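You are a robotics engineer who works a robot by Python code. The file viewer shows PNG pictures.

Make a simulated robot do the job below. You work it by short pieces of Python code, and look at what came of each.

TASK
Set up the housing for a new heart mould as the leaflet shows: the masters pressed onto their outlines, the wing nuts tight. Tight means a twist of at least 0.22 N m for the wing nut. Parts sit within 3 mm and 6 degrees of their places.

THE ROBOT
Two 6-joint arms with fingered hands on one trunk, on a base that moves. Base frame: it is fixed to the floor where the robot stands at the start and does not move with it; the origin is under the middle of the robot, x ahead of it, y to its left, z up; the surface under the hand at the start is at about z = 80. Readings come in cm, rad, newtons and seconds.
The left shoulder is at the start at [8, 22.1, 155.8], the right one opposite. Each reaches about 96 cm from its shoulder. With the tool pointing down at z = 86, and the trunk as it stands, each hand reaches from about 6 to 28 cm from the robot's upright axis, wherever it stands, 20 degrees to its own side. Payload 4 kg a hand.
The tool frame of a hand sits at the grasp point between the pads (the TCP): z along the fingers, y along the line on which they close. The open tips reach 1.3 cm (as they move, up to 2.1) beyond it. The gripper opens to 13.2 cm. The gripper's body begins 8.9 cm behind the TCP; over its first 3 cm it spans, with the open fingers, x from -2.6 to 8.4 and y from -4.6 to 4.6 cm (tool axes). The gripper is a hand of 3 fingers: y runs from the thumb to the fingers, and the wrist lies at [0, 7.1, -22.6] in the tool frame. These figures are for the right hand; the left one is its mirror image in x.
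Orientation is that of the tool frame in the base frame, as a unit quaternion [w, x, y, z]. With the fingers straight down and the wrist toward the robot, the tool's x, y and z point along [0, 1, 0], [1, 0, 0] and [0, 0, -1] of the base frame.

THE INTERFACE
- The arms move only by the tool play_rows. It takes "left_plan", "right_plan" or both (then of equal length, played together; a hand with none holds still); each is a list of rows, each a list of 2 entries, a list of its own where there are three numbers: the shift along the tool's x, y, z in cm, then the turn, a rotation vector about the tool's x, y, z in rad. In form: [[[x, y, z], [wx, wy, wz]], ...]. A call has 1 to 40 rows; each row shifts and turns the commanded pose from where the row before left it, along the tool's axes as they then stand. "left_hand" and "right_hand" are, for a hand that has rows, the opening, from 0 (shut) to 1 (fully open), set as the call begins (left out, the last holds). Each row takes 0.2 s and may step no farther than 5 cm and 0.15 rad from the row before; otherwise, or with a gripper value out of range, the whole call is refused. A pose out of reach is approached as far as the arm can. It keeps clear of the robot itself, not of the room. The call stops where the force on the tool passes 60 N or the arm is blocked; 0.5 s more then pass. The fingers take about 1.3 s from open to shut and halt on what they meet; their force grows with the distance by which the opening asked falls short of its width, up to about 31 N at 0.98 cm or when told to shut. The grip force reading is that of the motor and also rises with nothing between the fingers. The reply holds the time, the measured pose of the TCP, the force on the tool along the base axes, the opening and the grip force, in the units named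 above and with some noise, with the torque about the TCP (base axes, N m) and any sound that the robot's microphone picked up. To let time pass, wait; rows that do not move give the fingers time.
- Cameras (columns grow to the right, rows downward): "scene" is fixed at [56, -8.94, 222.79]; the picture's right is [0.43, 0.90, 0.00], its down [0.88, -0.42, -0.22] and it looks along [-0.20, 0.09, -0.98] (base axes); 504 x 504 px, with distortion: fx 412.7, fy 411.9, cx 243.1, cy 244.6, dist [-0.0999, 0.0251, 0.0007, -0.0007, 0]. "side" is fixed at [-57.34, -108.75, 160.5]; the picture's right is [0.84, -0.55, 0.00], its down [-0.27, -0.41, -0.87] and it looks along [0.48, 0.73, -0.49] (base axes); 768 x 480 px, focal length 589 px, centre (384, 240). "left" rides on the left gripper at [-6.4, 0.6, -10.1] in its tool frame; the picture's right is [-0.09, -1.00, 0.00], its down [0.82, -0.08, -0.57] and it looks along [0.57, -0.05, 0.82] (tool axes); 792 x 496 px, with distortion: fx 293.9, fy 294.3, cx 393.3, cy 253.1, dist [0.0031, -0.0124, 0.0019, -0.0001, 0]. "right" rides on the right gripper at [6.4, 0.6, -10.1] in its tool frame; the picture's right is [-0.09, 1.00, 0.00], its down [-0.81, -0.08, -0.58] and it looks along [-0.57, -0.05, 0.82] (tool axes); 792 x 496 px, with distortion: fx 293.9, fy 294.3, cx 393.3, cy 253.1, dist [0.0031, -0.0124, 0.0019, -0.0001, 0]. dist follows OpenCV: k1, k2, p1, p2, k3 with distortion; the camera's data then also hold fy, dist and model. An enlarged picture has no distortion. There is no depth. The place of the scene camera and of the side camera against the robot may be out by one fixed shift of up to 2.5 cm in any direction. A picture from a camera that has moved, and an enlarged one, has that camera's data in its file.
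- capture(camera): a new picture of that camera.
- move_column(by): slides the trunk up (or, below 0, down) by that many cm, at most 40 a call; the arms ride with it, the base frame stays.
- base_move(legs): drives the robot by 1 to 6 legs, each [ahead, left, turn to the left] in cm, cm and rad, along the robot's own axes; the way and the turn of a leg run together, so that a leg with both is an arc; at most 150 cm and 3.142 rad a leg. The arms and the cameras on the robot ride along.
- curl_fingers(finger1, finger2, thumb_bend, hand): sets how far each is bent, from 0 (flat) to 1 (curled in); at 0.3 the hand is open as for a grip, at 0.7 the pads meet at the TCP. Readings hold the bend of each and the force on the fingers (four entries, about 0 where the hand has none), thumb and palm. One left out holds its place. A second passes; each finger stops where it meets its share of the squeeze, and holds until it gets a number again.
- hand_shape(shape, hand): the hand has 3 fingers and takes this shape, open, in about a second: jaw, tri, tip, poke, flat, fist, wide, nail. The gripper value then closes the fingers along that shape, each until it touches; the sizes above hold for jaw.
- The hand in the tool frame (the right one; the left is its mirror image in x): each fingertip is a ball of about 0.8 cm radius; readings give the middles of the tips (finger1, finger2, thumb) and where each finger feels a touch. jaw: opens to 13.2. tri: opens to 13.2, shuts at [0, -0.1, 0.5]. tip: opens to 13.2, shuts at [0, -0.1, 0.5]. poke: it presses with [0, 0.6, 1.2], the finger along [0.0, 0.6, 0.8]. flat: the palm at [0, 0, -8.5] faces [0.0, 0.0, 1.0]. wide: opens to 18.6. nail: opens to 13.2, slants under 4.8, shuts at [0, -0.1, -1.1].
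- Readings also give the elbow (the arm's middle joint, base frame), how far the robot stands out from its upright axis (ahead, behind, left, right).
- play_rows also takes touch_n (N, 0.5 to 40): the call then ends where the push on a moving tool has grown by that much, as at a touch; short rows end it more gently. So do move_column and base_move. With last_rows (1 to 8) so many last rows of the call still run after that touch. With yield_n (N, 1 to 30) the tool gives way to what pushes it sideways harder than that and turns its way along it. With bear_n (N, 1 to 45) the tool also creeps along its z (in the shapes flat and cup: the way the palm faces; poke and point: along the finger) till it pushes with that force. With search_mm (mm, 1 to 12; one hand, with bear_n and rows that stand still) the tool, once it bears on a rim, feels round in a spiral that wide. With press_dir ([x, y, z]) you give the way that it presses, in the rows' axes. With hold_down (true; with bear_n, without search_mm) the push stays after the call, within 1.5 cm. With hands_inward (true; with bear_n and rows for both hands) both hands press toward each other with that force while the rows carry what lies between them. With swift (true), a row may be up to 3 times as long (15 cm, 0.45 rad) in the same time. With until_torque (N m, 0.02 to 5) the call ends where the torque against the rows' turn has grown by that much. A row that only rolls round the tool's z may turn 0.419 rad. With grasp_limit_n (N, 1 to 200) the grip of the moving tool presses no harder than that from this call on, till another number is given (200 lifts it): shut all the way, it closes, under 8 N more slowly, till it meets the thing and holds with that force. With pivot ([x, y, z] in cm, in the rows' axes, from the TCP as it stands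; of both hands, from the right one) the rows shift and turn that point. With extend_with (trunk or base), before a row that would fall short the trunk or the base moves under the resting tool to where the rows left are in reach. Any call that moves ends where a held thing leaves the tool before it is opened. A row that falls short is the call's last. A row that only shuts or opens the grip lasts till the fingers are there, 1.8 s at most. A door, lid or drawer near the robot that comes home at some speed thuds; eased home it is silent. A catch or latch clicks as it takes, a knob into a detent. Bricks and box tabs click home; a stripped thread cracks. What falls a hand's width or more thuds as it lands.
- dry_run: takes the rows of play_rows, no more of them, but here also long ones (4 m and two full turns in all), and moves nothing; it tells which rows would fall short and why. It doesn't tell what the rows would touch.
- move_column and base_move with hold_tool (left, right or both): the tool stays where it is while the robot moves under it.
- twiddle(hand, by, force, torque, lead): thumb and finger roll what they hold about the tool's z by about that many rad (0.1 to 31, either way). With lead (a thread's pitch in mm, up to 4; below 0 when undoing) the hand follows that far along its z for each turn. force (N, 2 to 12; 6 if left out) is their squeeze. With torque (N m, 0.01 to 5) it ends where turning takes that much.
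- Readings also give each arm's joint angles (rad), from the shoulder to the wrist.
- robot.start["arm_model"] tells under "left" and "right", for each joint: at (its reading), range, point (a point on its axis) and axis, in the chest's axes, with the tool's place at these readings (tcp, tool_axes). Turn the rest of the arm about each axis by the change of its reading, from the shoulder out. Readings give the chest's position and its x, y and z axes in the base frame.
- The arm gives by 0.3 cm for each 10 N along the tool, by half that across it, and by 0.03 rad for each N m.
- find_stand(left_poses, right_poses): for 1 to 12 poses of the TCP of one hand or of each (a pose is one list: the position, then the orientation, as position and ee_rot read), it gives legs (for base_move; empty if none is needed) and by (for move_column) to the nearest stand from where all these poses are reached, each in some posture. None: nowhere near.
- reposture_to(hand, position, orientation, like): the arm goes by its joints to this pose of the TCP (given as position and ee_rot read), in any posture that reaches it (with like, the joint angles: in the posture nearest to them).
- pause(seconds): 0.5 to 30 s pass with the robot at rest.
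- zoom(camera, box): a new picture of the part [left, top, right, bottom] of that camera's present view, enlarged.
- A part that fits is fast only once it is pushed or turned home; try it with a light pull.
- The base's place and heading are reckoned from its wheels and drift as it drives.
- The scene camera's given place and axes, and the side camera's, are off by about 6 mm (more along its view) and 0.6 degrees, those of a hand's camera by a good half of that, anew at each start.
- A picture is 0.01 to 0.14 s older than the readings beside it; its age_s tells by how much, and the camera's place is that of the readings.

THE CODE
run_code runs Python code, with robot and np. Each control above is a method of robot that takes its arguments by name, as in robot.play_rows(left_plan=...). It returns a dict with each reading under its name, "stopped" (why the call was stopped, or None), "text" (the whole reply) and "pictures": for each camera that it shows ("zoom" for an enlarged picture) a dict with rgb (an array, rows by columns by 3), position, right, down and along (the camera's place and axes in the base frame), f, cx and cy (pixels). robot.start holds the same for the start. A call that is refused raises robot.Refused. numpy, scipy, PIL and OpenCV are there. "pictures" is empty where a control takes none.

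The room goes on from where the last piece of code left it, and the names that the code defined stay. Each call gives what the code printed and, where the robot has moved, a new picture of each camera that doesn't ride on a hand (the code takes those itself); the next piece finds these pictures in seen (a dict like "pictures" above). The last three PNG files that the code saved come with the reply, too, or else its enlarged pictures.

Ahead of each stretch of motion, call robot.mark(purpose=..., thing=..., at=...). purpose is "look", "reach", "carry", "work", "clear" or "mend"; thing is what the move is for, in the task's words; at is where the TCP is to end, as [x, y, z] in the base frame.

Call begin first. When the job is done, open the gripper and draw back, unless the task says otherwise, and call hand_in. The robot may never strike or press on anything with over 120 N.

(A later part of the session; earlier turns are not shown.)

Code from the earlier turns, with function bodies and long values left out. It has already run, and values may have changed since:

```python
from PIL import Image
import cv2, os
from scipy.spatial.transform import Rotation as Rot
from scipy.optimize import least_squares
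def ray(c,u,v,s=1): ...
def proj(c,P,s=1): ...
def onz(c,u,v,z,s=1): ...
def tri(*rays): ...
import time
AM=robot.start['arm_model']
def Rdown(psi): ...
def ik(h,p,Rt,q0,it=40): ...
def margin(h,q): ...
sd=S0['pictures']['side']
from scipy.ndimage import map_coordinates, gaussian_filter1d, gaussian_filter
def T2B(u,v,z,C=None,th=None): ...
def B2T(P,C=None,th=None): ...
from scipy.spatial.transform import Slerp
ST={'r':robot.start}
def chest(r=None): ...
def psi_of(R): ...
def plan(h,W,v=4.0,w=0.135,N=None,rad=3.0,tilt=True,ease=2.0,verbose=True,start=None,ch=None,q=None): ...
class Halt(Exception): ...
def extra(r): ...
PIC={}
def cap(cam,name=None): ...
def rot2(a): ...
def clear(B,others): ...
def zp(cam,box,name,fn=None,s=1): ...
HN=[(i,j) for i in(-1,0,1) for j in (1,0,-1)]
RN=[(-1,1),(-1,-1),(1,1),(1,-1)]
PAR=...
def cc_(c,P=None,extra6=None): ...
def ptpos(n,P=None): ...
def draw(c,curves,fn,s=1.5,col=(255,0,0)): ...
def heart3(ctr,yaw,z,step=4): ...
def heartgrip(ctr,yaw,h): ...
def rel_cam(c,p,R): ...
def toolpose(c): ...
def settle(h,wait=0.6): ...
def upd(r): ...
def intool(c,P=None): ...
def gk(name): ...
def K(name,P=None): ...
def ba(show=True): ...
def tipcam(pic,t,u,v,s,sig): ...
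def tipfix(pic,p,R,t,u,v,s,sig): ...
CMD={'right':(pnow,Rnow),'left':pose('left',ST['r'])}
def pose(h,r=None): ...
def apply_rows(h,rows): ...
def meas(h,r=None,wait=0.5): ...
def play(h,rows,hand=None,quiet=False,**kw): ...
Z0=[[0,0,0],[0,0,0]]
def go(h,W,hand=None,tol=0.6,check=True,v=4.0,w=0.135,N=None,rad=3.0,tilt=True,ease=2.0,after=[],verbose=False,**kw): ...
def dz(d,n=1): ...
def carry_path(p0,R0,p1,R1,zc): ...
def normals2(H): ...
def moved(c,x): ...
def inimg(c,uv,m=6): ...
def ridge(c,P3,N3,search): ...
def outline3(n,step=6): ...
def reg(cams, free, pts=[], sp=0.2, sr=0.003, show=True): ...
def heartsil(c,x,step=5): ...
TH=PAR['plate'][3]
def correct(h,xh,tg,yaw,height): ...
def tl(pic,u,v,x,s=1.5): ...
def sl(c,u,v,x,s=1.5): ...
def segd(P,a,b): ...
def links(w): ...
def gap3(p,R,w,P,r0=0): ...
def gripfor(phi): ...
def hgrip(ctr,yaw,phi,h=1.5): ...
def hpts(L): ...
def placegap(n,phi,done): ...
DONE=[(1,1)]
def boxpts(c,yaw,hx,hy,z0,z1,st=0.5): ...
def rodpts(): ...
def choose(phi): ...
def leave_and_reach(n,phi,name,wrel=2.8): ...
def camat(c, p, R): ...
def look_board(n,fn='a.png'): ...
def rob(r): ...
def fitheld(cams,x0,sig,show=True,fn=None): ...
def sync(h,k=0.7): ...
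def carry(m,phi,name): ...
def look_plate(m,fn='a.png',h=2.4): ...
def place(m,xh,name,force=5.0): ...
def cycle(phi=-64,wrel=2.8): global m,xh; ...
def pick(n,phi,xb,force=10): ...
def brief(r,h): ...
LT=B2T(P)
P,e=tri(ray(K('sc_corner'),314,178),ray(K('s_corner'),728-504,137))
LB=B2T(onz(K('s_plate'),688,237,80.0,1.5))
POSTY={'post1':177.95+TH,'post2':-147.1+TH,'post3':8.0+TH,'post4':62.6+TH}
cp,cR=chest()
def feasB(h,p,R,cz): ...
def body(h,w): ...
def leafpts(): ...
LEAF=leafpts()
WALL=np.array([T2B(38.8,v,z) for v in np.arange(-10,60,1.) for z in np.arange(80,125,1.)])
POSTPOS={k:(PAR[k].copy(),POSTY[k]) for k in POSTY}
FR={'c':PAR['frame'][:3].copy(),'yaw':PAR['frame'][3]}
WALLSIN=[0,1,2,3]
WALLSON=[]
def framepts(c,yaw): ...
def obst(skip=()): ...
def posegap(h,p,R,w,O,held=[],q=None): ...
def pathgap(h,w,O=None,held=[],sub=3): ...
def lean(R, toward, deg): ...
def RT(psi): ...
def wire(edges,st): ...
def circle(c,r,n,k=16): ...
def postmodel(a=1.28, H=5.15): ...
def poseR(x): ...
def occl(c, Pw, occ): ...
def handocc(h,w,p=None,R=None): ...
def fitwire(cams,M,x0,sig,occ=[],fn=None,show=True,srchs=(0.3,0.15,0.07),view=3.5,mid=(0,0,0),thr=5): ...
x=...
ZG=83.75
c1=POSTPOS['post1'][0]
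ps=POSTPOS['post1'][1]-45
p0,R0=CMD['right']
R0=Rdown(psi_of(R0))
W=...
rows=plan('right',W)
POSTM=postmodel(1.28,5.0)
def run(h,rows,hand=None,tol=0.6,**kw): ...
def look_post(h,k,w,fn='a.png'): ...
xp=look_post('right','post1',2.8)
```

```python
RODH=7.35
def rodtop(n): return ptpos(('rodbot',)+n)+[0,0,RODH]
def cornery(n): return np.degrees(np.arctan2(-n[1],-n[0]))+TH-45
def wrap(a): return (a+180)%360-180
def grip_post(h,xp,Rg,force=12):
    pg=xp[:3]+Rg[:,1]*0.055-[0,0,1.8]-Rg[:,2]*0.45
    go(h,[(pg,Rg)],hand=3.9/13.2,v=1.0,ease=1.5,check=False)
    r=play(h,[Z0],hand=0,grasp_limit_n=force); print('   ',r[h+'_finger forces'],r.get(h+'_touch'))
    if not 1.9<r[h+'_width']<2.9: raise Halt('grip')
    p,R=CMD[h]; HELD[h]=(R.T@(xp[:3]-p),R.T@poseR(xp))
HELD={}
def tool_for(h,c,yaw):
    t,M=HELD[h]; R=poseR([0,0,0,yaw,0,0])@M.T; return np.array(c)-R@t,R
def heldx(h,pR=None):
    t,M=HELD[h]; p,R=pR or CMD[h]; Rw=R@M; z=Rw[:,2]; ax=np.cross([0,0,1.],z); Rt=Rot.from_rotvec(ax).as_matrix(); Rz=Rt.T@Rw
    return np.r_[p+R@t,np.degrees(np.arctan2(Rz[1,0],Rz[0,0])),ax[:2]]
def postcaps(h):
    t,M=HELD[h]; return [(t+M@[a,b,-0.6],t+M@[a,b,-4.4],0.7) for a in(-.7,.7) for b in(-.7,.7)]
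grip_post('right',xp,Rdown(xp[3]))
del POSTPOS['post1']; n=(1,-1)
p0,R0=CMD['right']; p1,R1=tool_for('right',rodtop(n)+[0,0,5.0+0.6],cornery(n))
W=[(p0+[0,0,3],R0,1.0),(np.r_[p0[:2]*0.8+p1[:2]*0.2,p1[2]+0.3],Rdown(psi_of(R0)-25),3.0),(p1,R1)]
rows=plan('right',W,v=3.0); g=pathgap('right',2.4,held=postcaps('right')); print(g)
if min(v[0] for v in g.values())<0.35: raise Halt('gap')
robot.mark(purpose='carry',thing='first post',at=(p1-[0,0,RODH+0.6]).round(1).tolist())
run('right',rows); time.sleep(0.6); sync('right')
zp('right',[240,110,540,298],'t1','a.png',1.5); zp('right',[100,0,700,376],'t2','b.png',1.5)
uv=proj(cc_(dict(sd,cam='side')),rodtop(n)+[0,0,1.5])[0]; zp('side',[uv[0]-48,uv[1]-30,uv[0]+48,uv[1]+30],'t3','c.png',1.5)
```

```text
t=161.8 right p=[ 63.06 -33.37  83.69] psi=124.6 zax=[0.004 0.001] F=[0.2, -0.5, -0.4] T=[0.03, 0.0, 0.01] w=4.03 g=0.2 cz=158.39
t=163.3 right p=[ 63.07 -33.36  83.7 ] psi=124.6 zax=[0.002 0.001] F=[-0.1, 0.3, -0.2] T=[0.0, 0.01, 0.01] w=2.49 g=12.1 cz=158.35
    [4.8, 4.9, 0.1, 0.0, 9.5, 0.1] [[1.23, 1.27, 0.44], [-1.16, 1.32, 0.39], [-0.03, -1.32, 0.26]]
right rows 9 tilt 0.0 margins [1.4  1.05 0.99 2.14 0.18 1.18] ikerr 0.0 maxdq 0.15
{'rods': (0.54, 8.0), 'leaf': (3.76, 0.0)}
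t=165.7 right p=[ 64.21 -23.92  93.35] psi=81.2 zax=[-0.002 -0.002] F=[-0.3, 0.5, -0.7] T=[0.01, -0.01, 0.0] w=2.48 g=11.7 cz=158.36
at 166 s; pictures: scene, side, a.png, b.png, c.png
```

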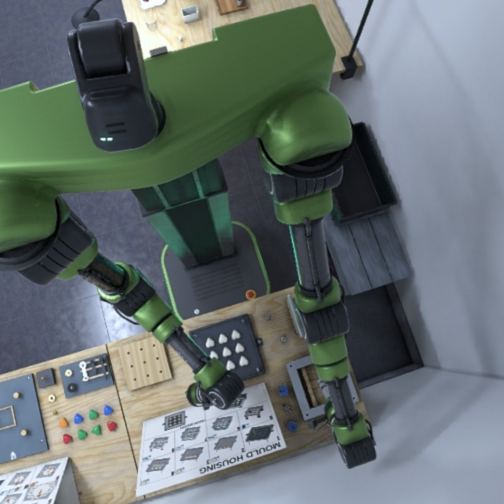

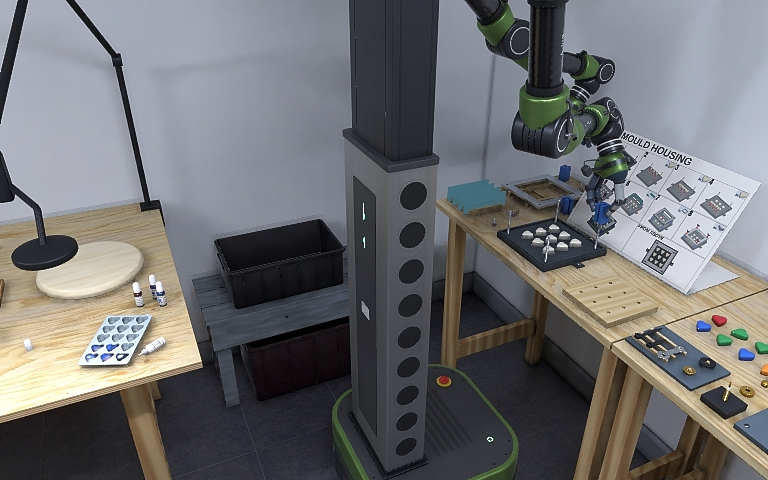

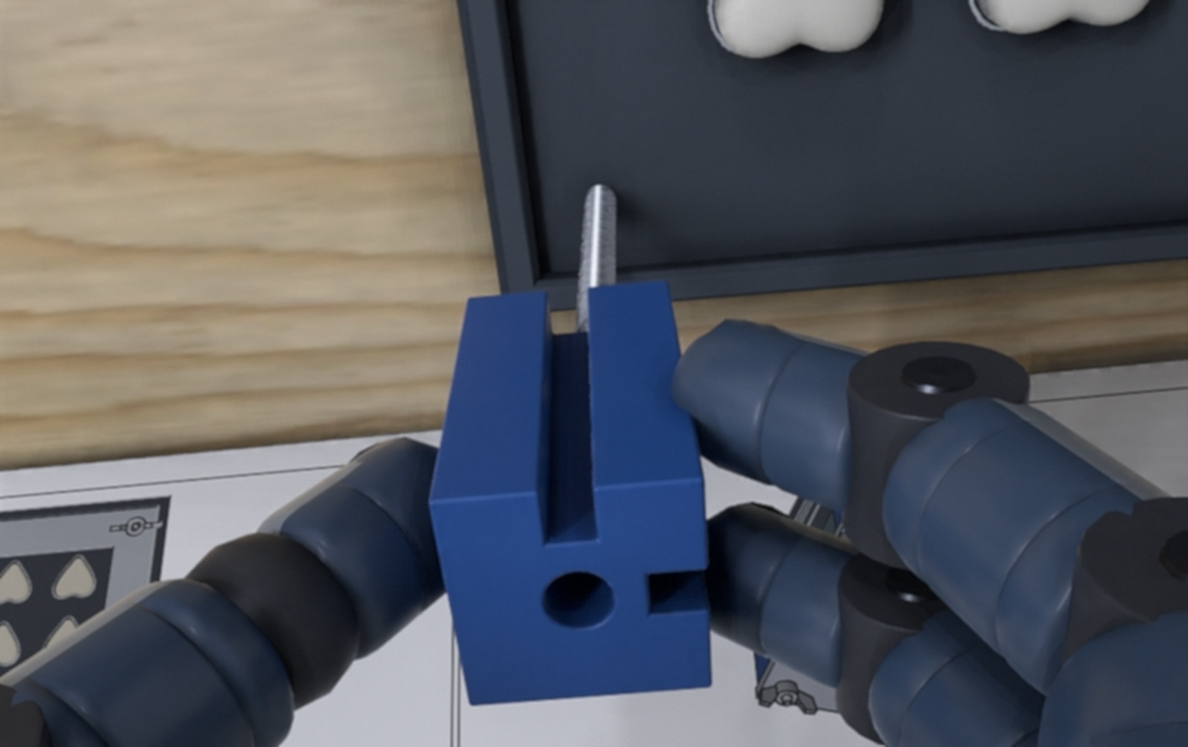

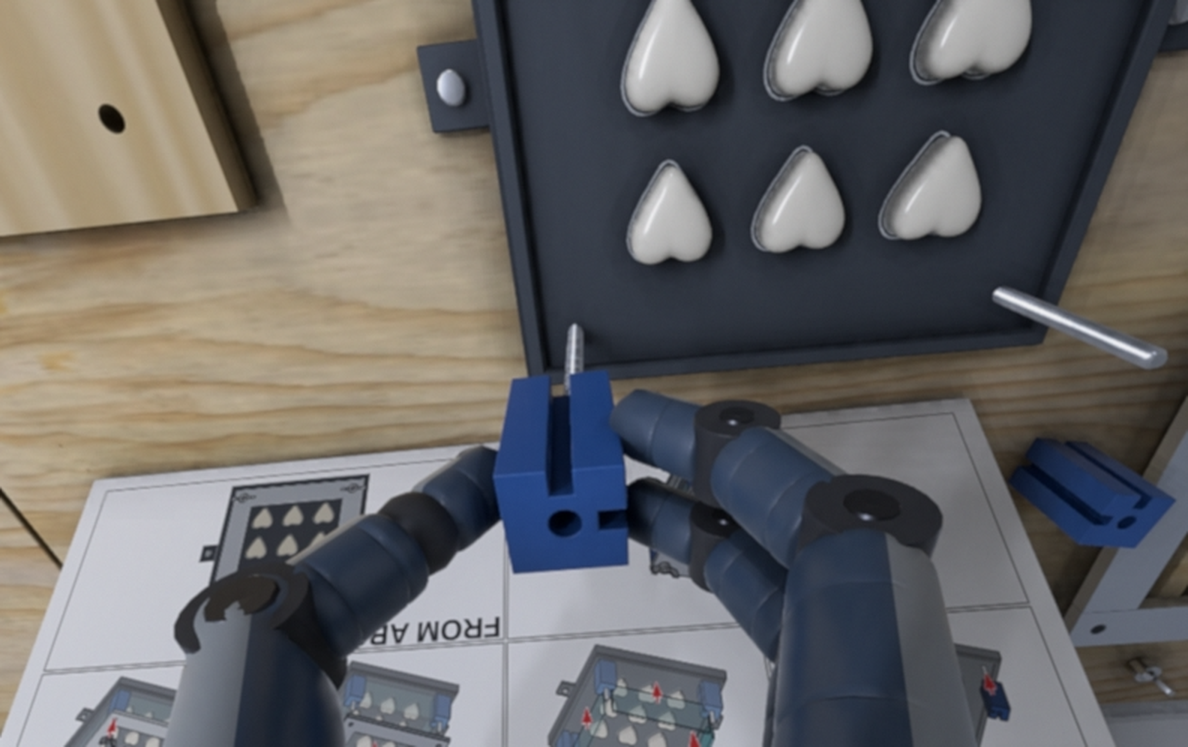

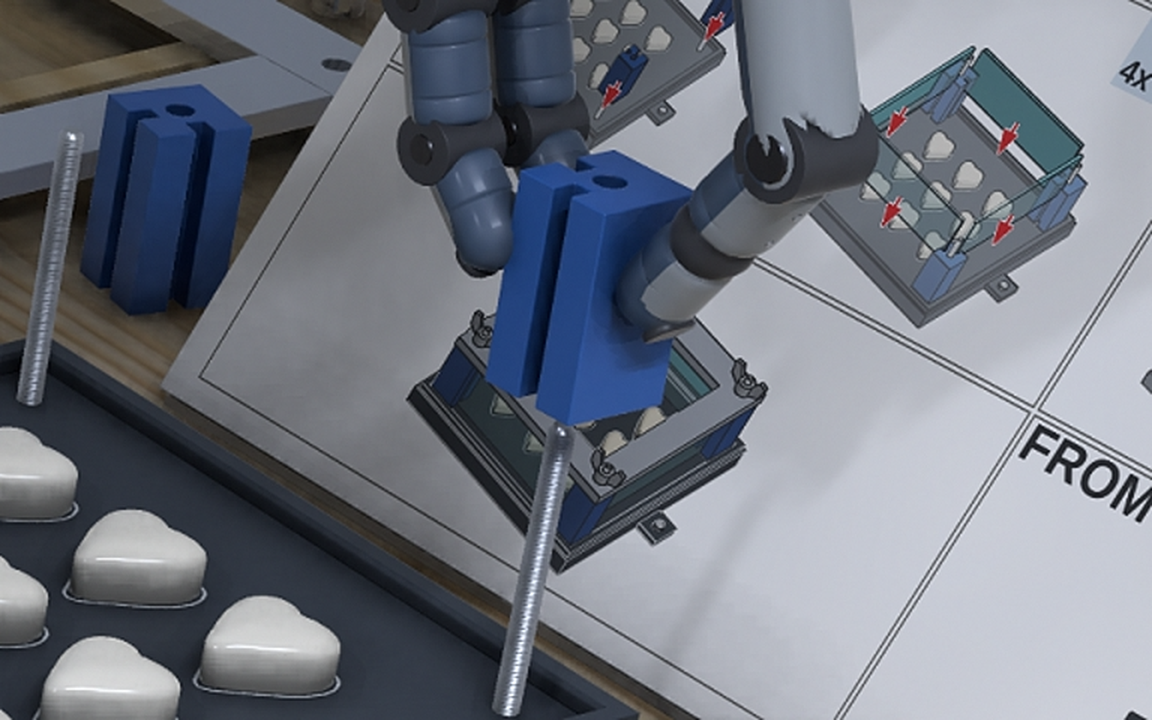

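```python
def rimwire():
    E=[]; U=(0,0,1); z=PAR['plate'][2]+0.5
    for a in (9.6,10.2):
        cs_=[T2B(a*i,a*j,z) for i,j in((1,1),(1,-1),(-1,-1),(-1,1))]; E+=[(cs_[i],cs_[(i+1)%4],U,U) for i in range(4)]
    return wire(E,0.5)[:2]
def rodsil(c,z0=0.6,z1=6.9,r=0.3):
    P=[]
    for n in RN:
        b=ptpos(('rodbot',)+n); d=(b-c['position'])[:2]; d/=np.linalg.norm(d); s=np.array([-d[1],d[0],0]); lo=z0[n] if isinstance(z0,dict) else z0
        P+=[b+s*r*k+[0,0,z] for z in np.arange(lo,z1,0.25) for k in(1,-1)]
    return np.array(P),np.tile([0,0,1.],(len(P),1))
def edges(c,rgb,Pw,Tw,srch,occ,thr=4):
    uv=proj(c,Pw); vis=inimg(c,uv)&~occl(c,Pw,occ)&((Pw-c['position'])@c['along']>1); Pw=Pw[vis]; uv=uv[vis]
    if not len(Pw): return Pw,uv,uv,np.zeros(0)
    tg=proj(c,Pw+0.05*Tw[vis])-uv; n=np.c_[tg[:,1],-tg[:,0]]; n/=np.linalg.norm(n,axis=1)[:,None]+1e-9
    ppc=c['f']/((Pw-c['position'])@c['along']); t=np.linspace(-1,1,61)[None]*np.maximum(srch*ppc,2.5)[:,None]; S=uv[:,None]+n[:,None]*t[...,None]
    smp=lambda S:np.stack([map_coordinates(rgb[...,k],[S[...,1],S[...,0]],order=1,mode='nearest') for k in range(3)],-1); tt=np.c_[-n[:,1],n[:,0]][:,None]
    gr=np.linalg.norm(sum(smp(S+n[:,None]*0.9+k*tt)-smp(S-n[:,None]*0.9+k*tt) for k in(-2,0,2))/3,axis=2); i=(np.sqrt(gr)*np.exp(-np.linspace(-1,1,61)**2*0.5)).argmax(1); j=np.arange(len(uv))
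    ok=(gr[j,i]>thr)&(i>1)&(i<59); return Pw[ok],S[j,i][ok],n[ok],ppc[ok]
def regp(cams,occ=[],sp=0.12,sr=0.002,fn=None,extraw=[],z0=0.6,srchs=(0.25,0.14,0.08),rim=True,outl=True):
    x=np.zeros(6); IM=[gaussian_filter(c['rgb'].astype(float),(0.8,0.8,0)) for c in cams]
    PN=[outline3(n) for n in HN]; P3=np.vstack([a for a,b in PN]); N3=np.vstack([b for a,b in PN])
    for srch in srchs:
        D=[]
        for c,rgb in zip(cams,IM):
            cm=moved(c,x); Ws=([rimwire()] if rim else [])+[rodsil(cm,z0)]+extraw; d=edges(cm,rgb,np.vstack([w[0] for w in Ws]),np.vstack([w[1] for w in Ws]),srch,occ)
            if outl:
                q,nn,ok,ppc=ridge(cm,P3,N3,min(srch,0.2)); ok&=~occl(cm,P3,occ)&(((np.array(cm['position'])-P3)*N3).sum(1)>1)
                d=(np.vstack([d[0],P3[ok]]),np.vstack([d[1],q[ok]]),np.vstack([d[2],nn[ok]]),np.r_[d[3],ppc[ok]])
            D.append(d)
        def res(x): return np.concatenate([rob(((proj(moved(c,x),d[0])-d[1])*d[2]).sum(1)/np.maximum(0.7,max(0.02,srch/6)*d[3])) for c,d in zip(cams,D) if len(d[0])]+[2*x[:3]/sp,2*x[3:]/sr])
        s=least_squares(res,x,x_scale=[.1,.1,.1,.003,.003,.003]); x=s.x
    print('regp',x.round(4),'n',[len(d[0]) for d in D],'med',np.median(np.abs(s.fun)).round(2))
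    if fn:
        c,d=cams[-1],D[-1]; im=cv2.resize(c['rgb'],None,fx=1.5,fy=1.5,interpolation=cv2.INTER_CUBIC)
        for u,v in proj(moved(c,x),d[0],1.5): cv2.circle(im,(int(round(u)),int(round(v))),1,(255,0,0),-1)
        for u,v in (d[1]+0.5)*1.5-0.5: im[int(round(v)),int(round(u))]=(0,255,0)
        Image.fromarray(im).save(fn)
    return x
RODZ0={n:0.6 for n in RN}
def worldcaps(h,caps): p,R=CMD[h]; return [(p+R@a,p+R@b,r) for a,b,r in caps]
def postocc(): return [(c-[0,0,4.2],c-[0,0,0.8],1.7) for c,y in POSTPOS.values()]
def look_held_post(h,n,w=2.45,new=True):
    if new:
        p,R=CMD[h]; full=camat(dict(cap(h),cam=h),p,R); xe=heldx(h); uv=proj(full,xe[:3]-[0,0,2.5])[0]
        zp(h,[uv[0]-150,uv[1]-94,uv[0]+150,uv[1]+94],'t1'); zp(h,[100,0,700,376],'t2')
        uv=proj(cc_(dict(sd,cam='side')),rodtop(n)+[0,0,1.0])[0]; zp('side',[uv[0]-56,uv[1]-35,uv[0]+56,uv[1]+35],'t3')
    occ=handocc(h,w); occ2=occ+[(a,b,r+0.45) for a,b,r in worldcaps(h,postcaps(h))]+postocc()
    ca=[camat(PIC[k],*CMD[h]) for k in('t1','t2')]; x=regp(ca,occ2,fn='b.png',z0=RODZ0); ca=[moved(c,x) for c in ca]
    cs=K('t3'); x2=regp([cs],occ2,sp=0.1,sr=1e-5,z0=RODZ0,fn='c.png'); cs=moved(cs,x2)
    x0=heldx(h); xa=fitwire([ca[0]],POSTM,x0,[.25,.25,.15,3,.03,.03],occ=occ)
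    xh=fitwire([ca[0],cs],POSTM,xa,[.25,.25,.15,3,.03,.03],occ=occ,fn='a.png',mid=(0,0,-3),view=4,srchs=(0.18,0.1,0.06))
    for z in (xa,xh): bot=z[:3]+poseR(z)@[0,0,-5.0]; print('  bottom-rodtop',bot-rodtop(n),'yaw',round(wrap(z[3]-cornery(n)),1),'lean deg',np.degrees(z[4:]).round(2))
    p,R=CMD[h]; HELD[h]=(R.T@(xh[:3]-p),R.T@poseR(xh)); return xh
xh=look_held_post('right',n,new=False)
```

```text
regp [-0.061 -0.05  -0.003  0.002  0.    -0.001] n [81, 221] med 0.42
regp [-0.025 -0.029 -0.032 -0.     0.     0.   ] n [225] med 0.32
wire [ 64.126 -23.894  94.775  80.901  -0.03    0.004] n [147] med 0.37
wire [ 64.185 -23.923  94.67   80.625  -0.029   0.009] n [148, 167] med 0.45
  bottom-rodtop [-0.163 -0.129  0.818] yaw -0.3 lean deg [-1.73  0.23]
  bottom-rodtop [-0.131 -0.15   0.712] yaw -0.5 lean deg [-1.65  0.53]
at 166 s; pictures: b.png, c.png, a.png
```

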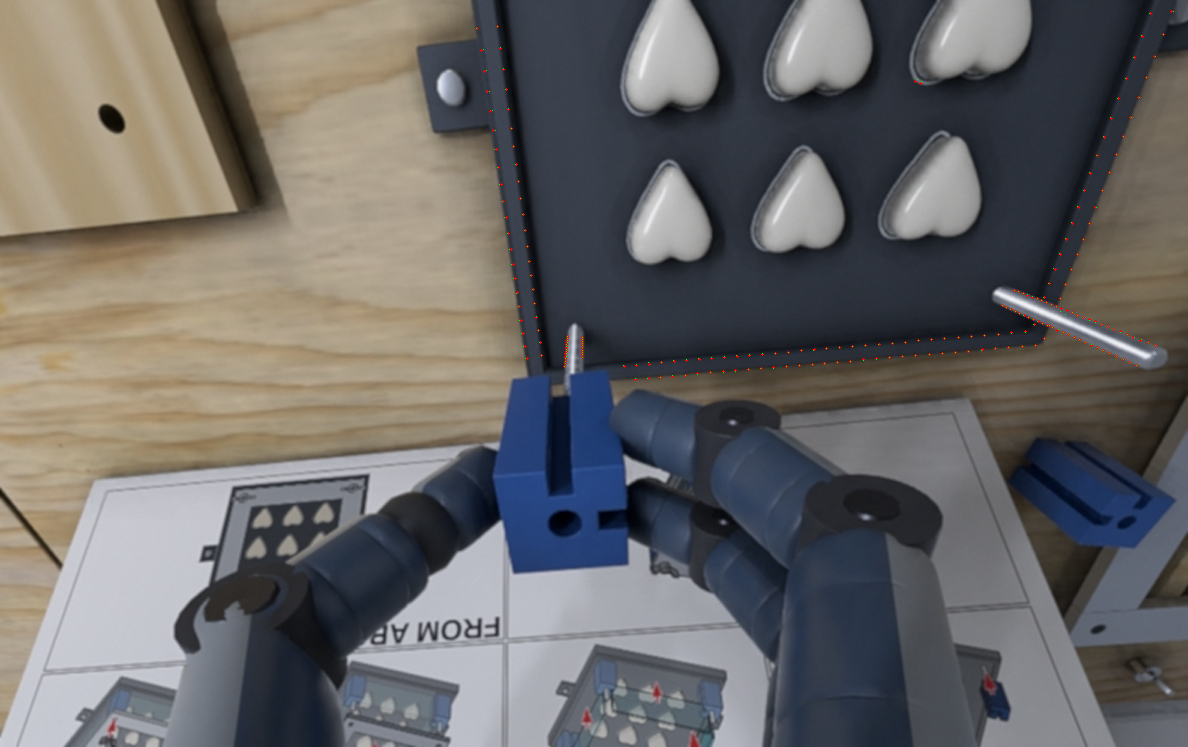

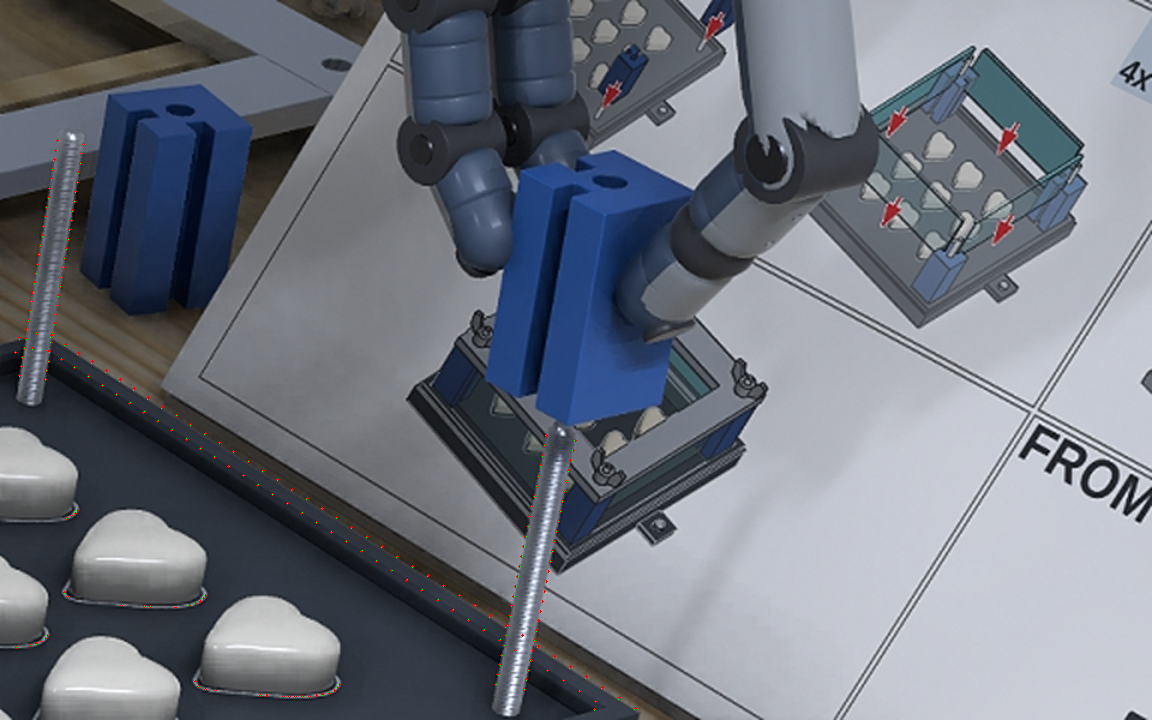

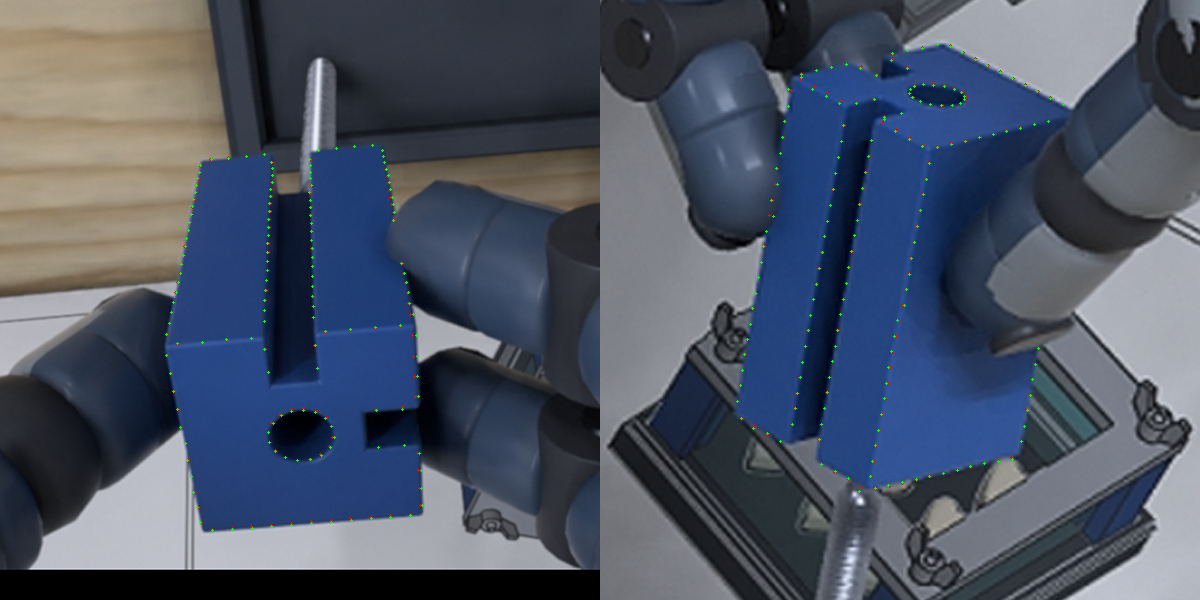

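```python
def wrows(R,steps):
    return [[(R.T@np.array([0,0,-s])).tolist(),[0,0,0]] for s in steps]
def seat_post(h,n):
    p1,R1=tool_for(h,rodtop(n)+[0,0,5.3],cornery(n)); zs_=p1[2]-RODH-0.3
    r=go(h,[(p1,R1)],v=0.3,w=0.02,ease=1,tilt=False,after=wrows(R1,[0.2]*4+[0.35]+[0.5]*10+[0.35,0.3,0.25]+[0.2]*3+[0.12]*6),touch_n=6,tol=None,check=False)
    hgt=CMD[h][0][2]-zs_; print('   height',round(hgt,2),r[h+'_finger forces'])
    p,R=CMD[h]; CMD[h]=(np.r_[(p[:2]+p1[:2])/2,p[2]-0.05],R)
    uv=proj(cc_(dict(sd,cam='side')),rodtop(n)-[0,0,3.5])[0]; zp('side',[uv[0]-40,uv[1]-25,uv[0]+40,uv[1]+25],'t3','c.png',1.0); zp(h,[240,110,540,298],'t1','a.png',1.0)
    return hgt
hgt=seat_post('right',n)
```

```text
t=172.0 right p=[ 64.55 -23.76  85.23] psi=81.6 zax=[0.006 0.03 ] F=[-2.1, 0.2, 1.6] T=[0.0, 0.02, -0.03] w=2.42 g=11.5 cz=158.35
    ["stopped in row 29 (right hand): the force on the tool changed by as much as was asked; the commanded pose now lies on the row's line, as far along as the tool got"]
   height -0.04 [5.5, 5.3, 0.0, 0.1, 11.0, 0.1]
at 172 s; pictures: scene, side, c.png, a.png
```

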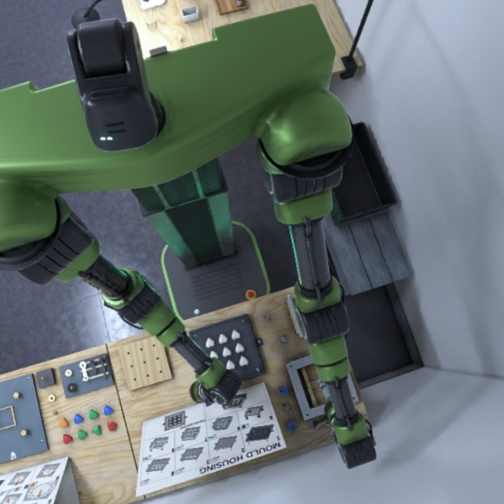

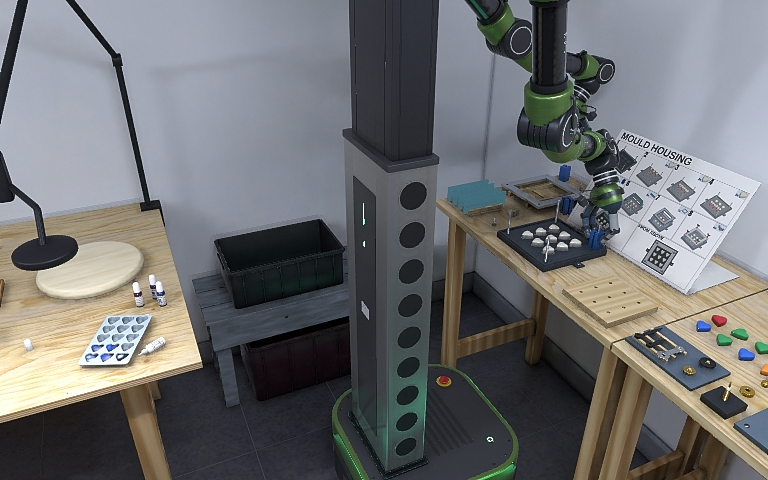

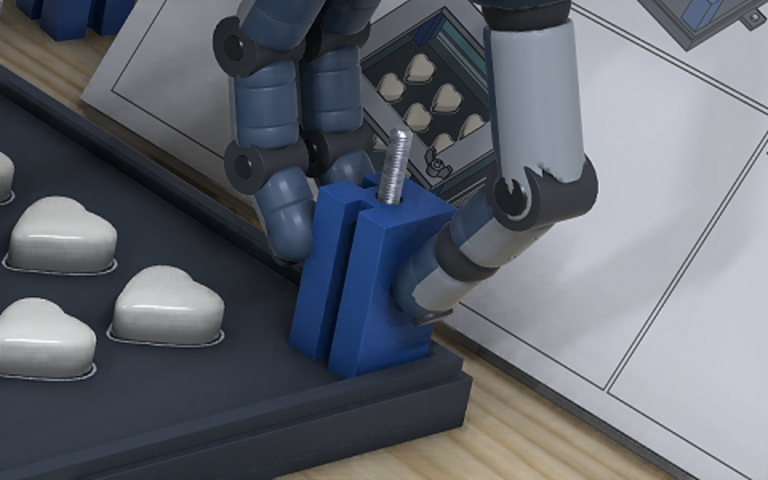

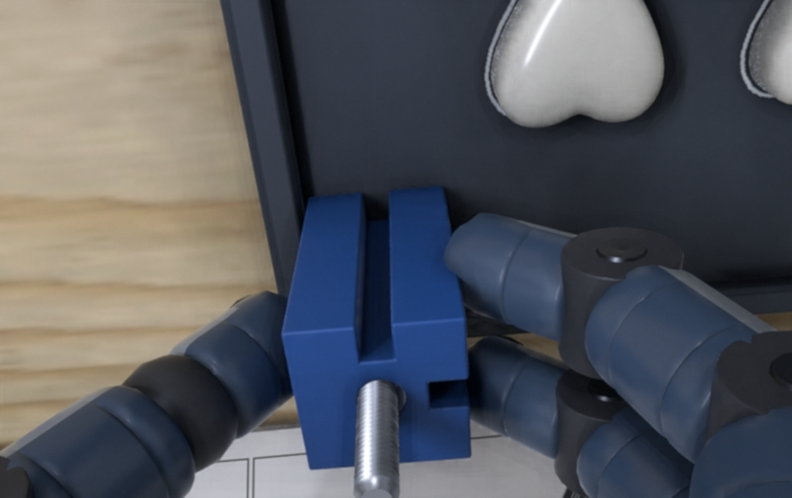

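```python
def setpost(k,n): POSTPOS[k]=(ptpos(('rodbot',)+n)+[0,0,5.0],cornery(n)+45); RODZ0[n]=5.4
setpost('post1',(1,-1))
def run2(rl,rr,hl=None,hr=None,tol=0.6,**kw):
    t=robot.dry_run(left_plan=rl,right_plan=rr)['text']
    if 'every row is in reach' not in t: print(t); raise Halt('dry')
    a={}
    if hl is not None: a['left_hand']=float(hl)
    if hr is not None: a['right_hand']=float(hr)
    r=upd(robot.play_rows(left_plan=rl,right_plan=rr,**a,**kw)); e=[l for l in extra(r) if 'joints allow' not in l]
    if e: print('   ',e)
    bad=False
    for h,rows in(('left',rl),('right',rr)):
        brief(r,h); apply_rows(h,rows); p,R=pose(h,r); d=np.linalg.norm(p-CMD[h][0]); da=Rot.from_matrix(R.T@CMD[h][1]).magnitude()
        if r['stopped'] or d>tol or da>0.04: CMD[h]=meas(h,r); bad=True
    if bad and 'touch_n' not in kw: raise Halt('off')
    return r
def column(by,hold=None):
    z0=ST['r']['chest position'][2]
    r=upd(robot.move_column(by=float(by),**({'hold_tool':hold} if hold else {}))); e=[l for l in extra(r) if 'joints allow' not in l]
    if e: print('   ',e)
    for h in('left','right'):
        brief(r,h)
        if hold not in(h,'both'): CMD[h]=(CMD[h][0]+[0,0,r['chest position'][2]-z0],CMD[h][1])
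        sync(h)
    return r
CMD['left']=meas('left',wait=0)
DROP=10.0
c4,y4=POSTPOS['post4']; R4=lean(Rdown(y4+45),180,25); h4=np.r_[c4[:2],87.6]
pl,Rl=CMD['left']; b=B2T(pl)
WL=[(pl+[0,0,0.1],lean(RT(3),180,7),0),(T2B(26,29,97.3),lean(RT(60),180,22),4),(h4+[0,0,DROP],R4)]
c2,y2=POSTPOS['post2']; p0,R0=CMD['right']
WR=[(np.r_[p0[:2],91.3],Rdown(psi_of(R0)),1.0),(T2B(9,4,92.3),RT(140),5),(np.r_[c2[:2],91.3],Rdown(y2-45))]
N=18
rl=plan('left',WL,N=N,tilt=False); print(pathgap('left',5.9)); rr=plan('right',WR,N=N); print(pathgap('right',3.9))
print(ST['path_left'][2][:4,4]); print(robot.dry_run(left_plan=rl,right_plan=rr)['text'])
O=obst()
print('post4 grip',{k:round(v,1) for k,v in posegap('left',np.r_[c4[:2],83.6],R4,3.9,O).items() if v<5})
print('post2 grip',{k:round(v,1) for k,v in posegap('right',np.r_[c2[:2],83.65],Rdown(y2-45),3.9,O).items() if v<5})
c3,y3=POSTPOS['post3']
for dg in (0,8,14): print('post3 grip',dg,{k:round(v,1) for k,v in posegap('left',np.r_[c3[:2],83.65],lean(Rdown(y3+135),53,dg),3.9,O).items() if v<5})
```

```text
left rows 18 tilt 0.0 margins [ 1.56  1.48  0.59  1.94 -0.    1.87] ikerr 0.01 maxdq 0.17
{'wall': (1.53, 0.0)}
right rows 18 tilt 0.0 margins [1.13 1.25 0.81 2.16 0.25 1.12] ikerr 0.0 maxdq 0.11
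{'rods': (1.39, 4.7), 'hearts': (1.8, 0.0), 'leaf': (0.4, 16.0), 'post1': (0.71, 0.7)}
[-1.995 -2.006 -2.008 -1.991]
every row is in reach
left fingertips at the last pose, as now bent (base frame): [[95.7, 22.0, 96.8], [93.5, 21.6, 95.9], [96.4, 7.1, 98.3]]
right fingertips at the last pose, as now bent (base frame): [[74.5, -3.6, 90.8], [75.3, -1.4, 90.8], [78.4, -3.8, 91.0]]
post4 grip {'wall': np.float64(2.7), 'frame': np.float64(2.0), 'post4': np.float64(0.7)}
post2 grip {'leaf': np.float64(1.9), 'frame': np.float64(1.3), 'post2': np.float64(0.8), 'post3': np.float64(4.2)}
post3 grip 0 {'leaf': np.float64(1.4), 'wall': np.float64(4.4), 'frame': np.float64(1.4), 'post2': np.float64(4.8), 'post3': np.float64(0.8)}
post3 grip 8 {'leaf': np.float64(3.1), 'wall': np.float64(3.5), 'frame': np.float64(1.3), 'post2': np.float64(5.0), 'post3': np.float64(0.8)}
post3 grip 14 {'leaf': np.float64(3.1), 'wall': np.float64(2.9), 'frame': np.float64(1.2), 'post3': np.float64(0.7)}
at 172 s; pictures: scene, side
```

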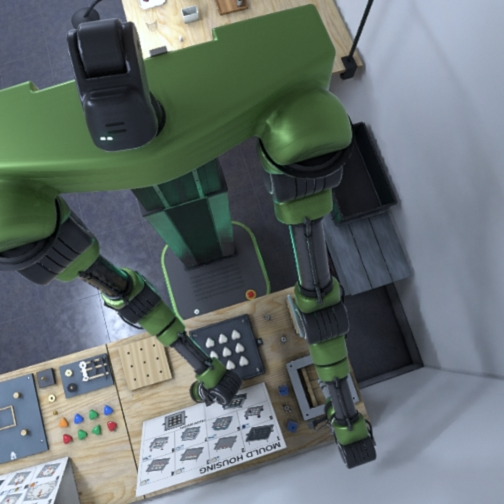

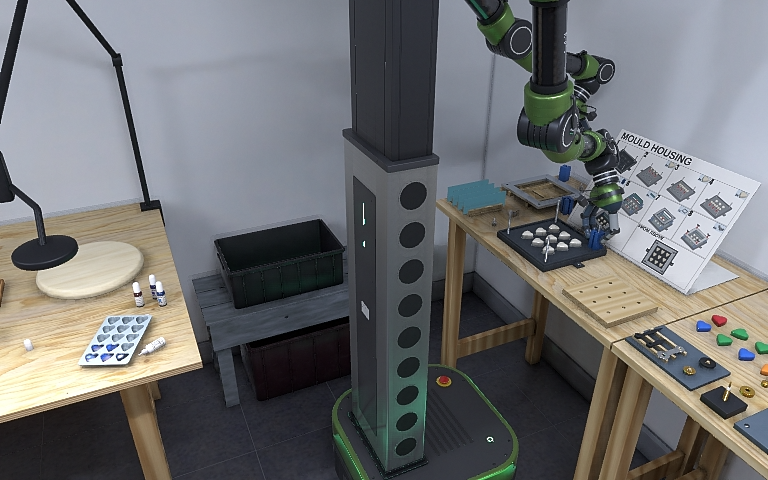

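```python
WL=[(T2B(27,29,96.2),lean(RT(45),180,16),4),(h4+[0,0,DROP],R4)]
WR=[(np.r_[p0[:2],91.3],Rdown(psi_of(R0)),1.0),(T2B(8,3,92.3),RT(135),5),(T2B(12.5,14,92),RT(165),3),(np.r_[c2[:2],91.0],Rdown(y2-45))]
N=19
rl=plan('left',WL,N=N,tilt=False); gl=pathgap('left',5.9); rr=plan('right',WR,N=N); gr=pathgap('right',3.9); print(gl,gr)
print(ST['path_left'][2][:,4])
if gr['leaf'][0]>1.0 and ST['path_left'][2][1:,4].min()>-1.997:
    robot.mark(purpose='clear',thing='first post',at=np.r_[p0[:2],91.3].round(1).tolist())
    play('right',[Z0],hand=3.9/13.2,quiet=True)
    robot.mark(purpose='reach',thing='second post (right hand), third post (left hand)',at=np.r_[c2[:2],83.7].round(1).tolist())
    run2(rl,rr,hl=3.9/13.2)
    column(-DROP,hold='right')
    xp=look_post('right','post2',3.9)
```

```text
left rows 19 tilt 0.0 margins [1.56 1.48 0.59 1.94 0.01 1.87] ikerr 0.0 maxdq 0.08
right rows 19 tilt 0.0 margins [1.08 1.24 0.79 2.16 0.25 1.13] ikerr 0.0 maxdq 0.12
{'wall': (1.53, 0.0)} {'rods': (1.36, 4.7), 'hearts': (1.8, 0.0), 'leaf': (2.09, 18.0), 'post1': (0.71, 0.7)}
[-1.995 -1.992 -1.981 -1.961 -1.936 -1.904 -1.868 -1.827 -1.783 -1.737 -1.687 -1.636 -1.581 -1.525 -1.465 -1.402 -1.335 -1.264 -1.208 -1.19 ]
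t=178.5 left p=[95.44 14.42 97.74] psi=97.4 zax=[ 0.416 -0.062] F=[0.3, -0.5, -0.4] T=[-0.04, -0.03, 0.03] w=3.87 g=0.1 cz=158.45
t=178.5 right p=[76.58 -2.91 90.92] psi=159.2 zax=[0.011 0.002] F=[0.2, -0.9, -0.3] T=[-0.02, 0.0, 0.01] w=3.96 g=0.1 cz=158.45
t=180.6 left p=[95.21 14.44 87.7 ] psi=97.4 zax=[ 0.416 -0.062] F=[-0.7, -0.4, -1.0] T=[-0.02, -0.03, 0.0] w=3.87 g=0.1 cz=148.29
t=180.6 right p=[76.54 -2.93 90.89] psi=159.2 zax=[0.008 0.003] F=[-0.1, -0.2, 0.1] T=[0.01, 0.02, -0.02] w=3.96 g=0.1 cz=148.29
wire [  76.513   -3.097   85.124 -199.803    0.      -0.   ] n [152] med 0.41
  vs model [-0.062  0.039  0.1  ] 1.1
at 181 s; pictures: scene, side, a.png
```

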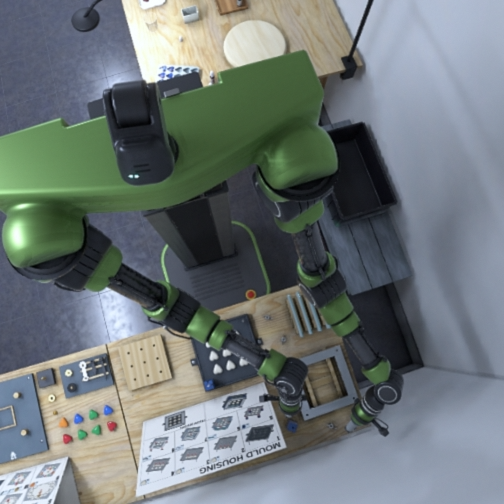

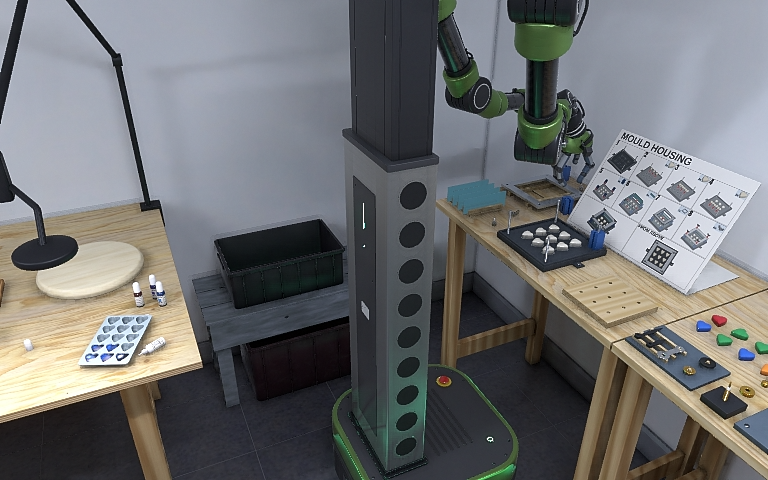

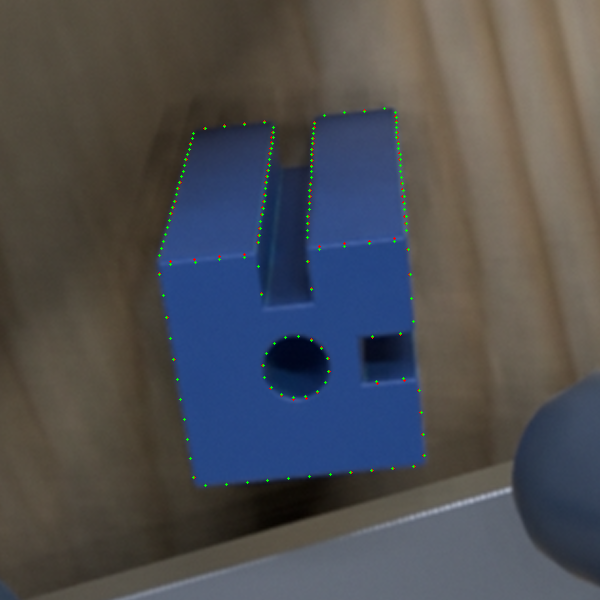

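```python
def grip_post(h,xp,Rg,force=12,v=1.8):
    pg=xp[:3]+Rg[:,1]*0.055-[0,0,1.8]-Rg[:,2]*0.45; p0=CMD[h][0]
    W=[(pg,Rg)] if p0[2]-pg[2]<4.5 else [(pg+[0,0,3.2],Rg,1.0),(pg,Rg)]
    go(h,W,v=v,ease=2.5,check=True,tilt=False)
    r=play(h,[Z0],hand=0,grasp_limit_n=force); print('   ',r[h+'_finger forces'],r.get(h+'_touch'))
    if not 1.9<r[h+'_width']<2.9: raise Halt('grip')
    p,R=CMD[h]; HELD[h]=(R.T@(xp[:3]-p),R.T@poseR(xp))
def carry_post(h,n,mids,name,v=3.5,need=0.35):
    p1,R1=tool_for(h,rodtop(n)+[0,0,5.0+0.7],cornery(n))
    rows=plan(h,mids(p1,R1)+[(p1,R1)],v=v); g=pathgap(h,2.4,held=postcaps(h)); print(g)
    if min(v[0] for v in g.values())<need: raise Halt('gap')
    robot.mark(purpose='carry',thing=name,at=(p1-[0,0,RODH+0.7]).round(1).tolist())
    run(h,rows); time.sleep(0.6); sync(h)
grip_post('right',xp,Rdown(xp[3]))
del POSTPOS['post2']; n=(1,1); p0,R0=CMD['right']
carry_post('right',n,lambda p1,R1:[(p0+[0,0,4],R0,1.5),(T2B(13,13,p1[2]+0.3),R0,3.0)],'second post')
xh=look_held_post('right',n)
```

```text
t=182.4 right p=[76.63 -2.87 83.77] psi=160.2 zax=[-0.001  0.002] F=[0.4, -0.4, 0.4] T=[0.0, 0.03, 0.02] w=3.96 g=0.0 cz=148.29
t=183.9 right p=[76.64 -2.86 83.74] psi=160.2 zax=[-0.001  0.002] F=[0.4, 0.4, -0.3] T=[-0.02, 0.02, 0.03] w=2.45 g=12.2 cz=148.29
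    [5.1, 5.5, 0.1, 0.0, 10.4, 0.0] [[1.11, 1.29, 0.53], [-1.27, 1.4, 0.47], [-0.04, -1.18, 0.32]]
right rows 7 tilt 0.0 margins [1.11 1.21 0.81 2.22 0.67 0.62] ikerr 0.0 maxdq 0.17
{'rods': (0.58, 6.3), 'leaf': (2.04, 2.7), 'frame': (1.54, 0.0)}
t=185.8 right p=[66.75 -7.56 93.31] psi=171.2 zax=[0. 0.] F=[-0.7, 0.0, -0.9] T=[-0.01, 0.0, 0.01] w=2.4 g=12.0 cz=148.35
regp [-0.015 -0.017  0.07   0.    -0.     0.001] n [71, 222] med 0.43
regp [ 0.012  0.006  0.036  0.    -0.     0.   ] n [213] med 0.35
wire [ 66.617  -7.705  94.671 171.25   -0.014  -0.041] n [147] med 0.46
wire [ 66.631  -7.676  94.613 171.094  -0.023  -0.039] n [147, 171] med 0.48
  bottom-rodtop [ 0.037 -0.05   0.716] yaw 0.1 lean deg [-0.79 -2.33]
  bottom-rodtop [ 0.043 -0.07   0.658] yaw -0.1 lean deg [-1.34 -2.25]
at 186 s; pictures: scene, side, b.png, c.png, a.png
```

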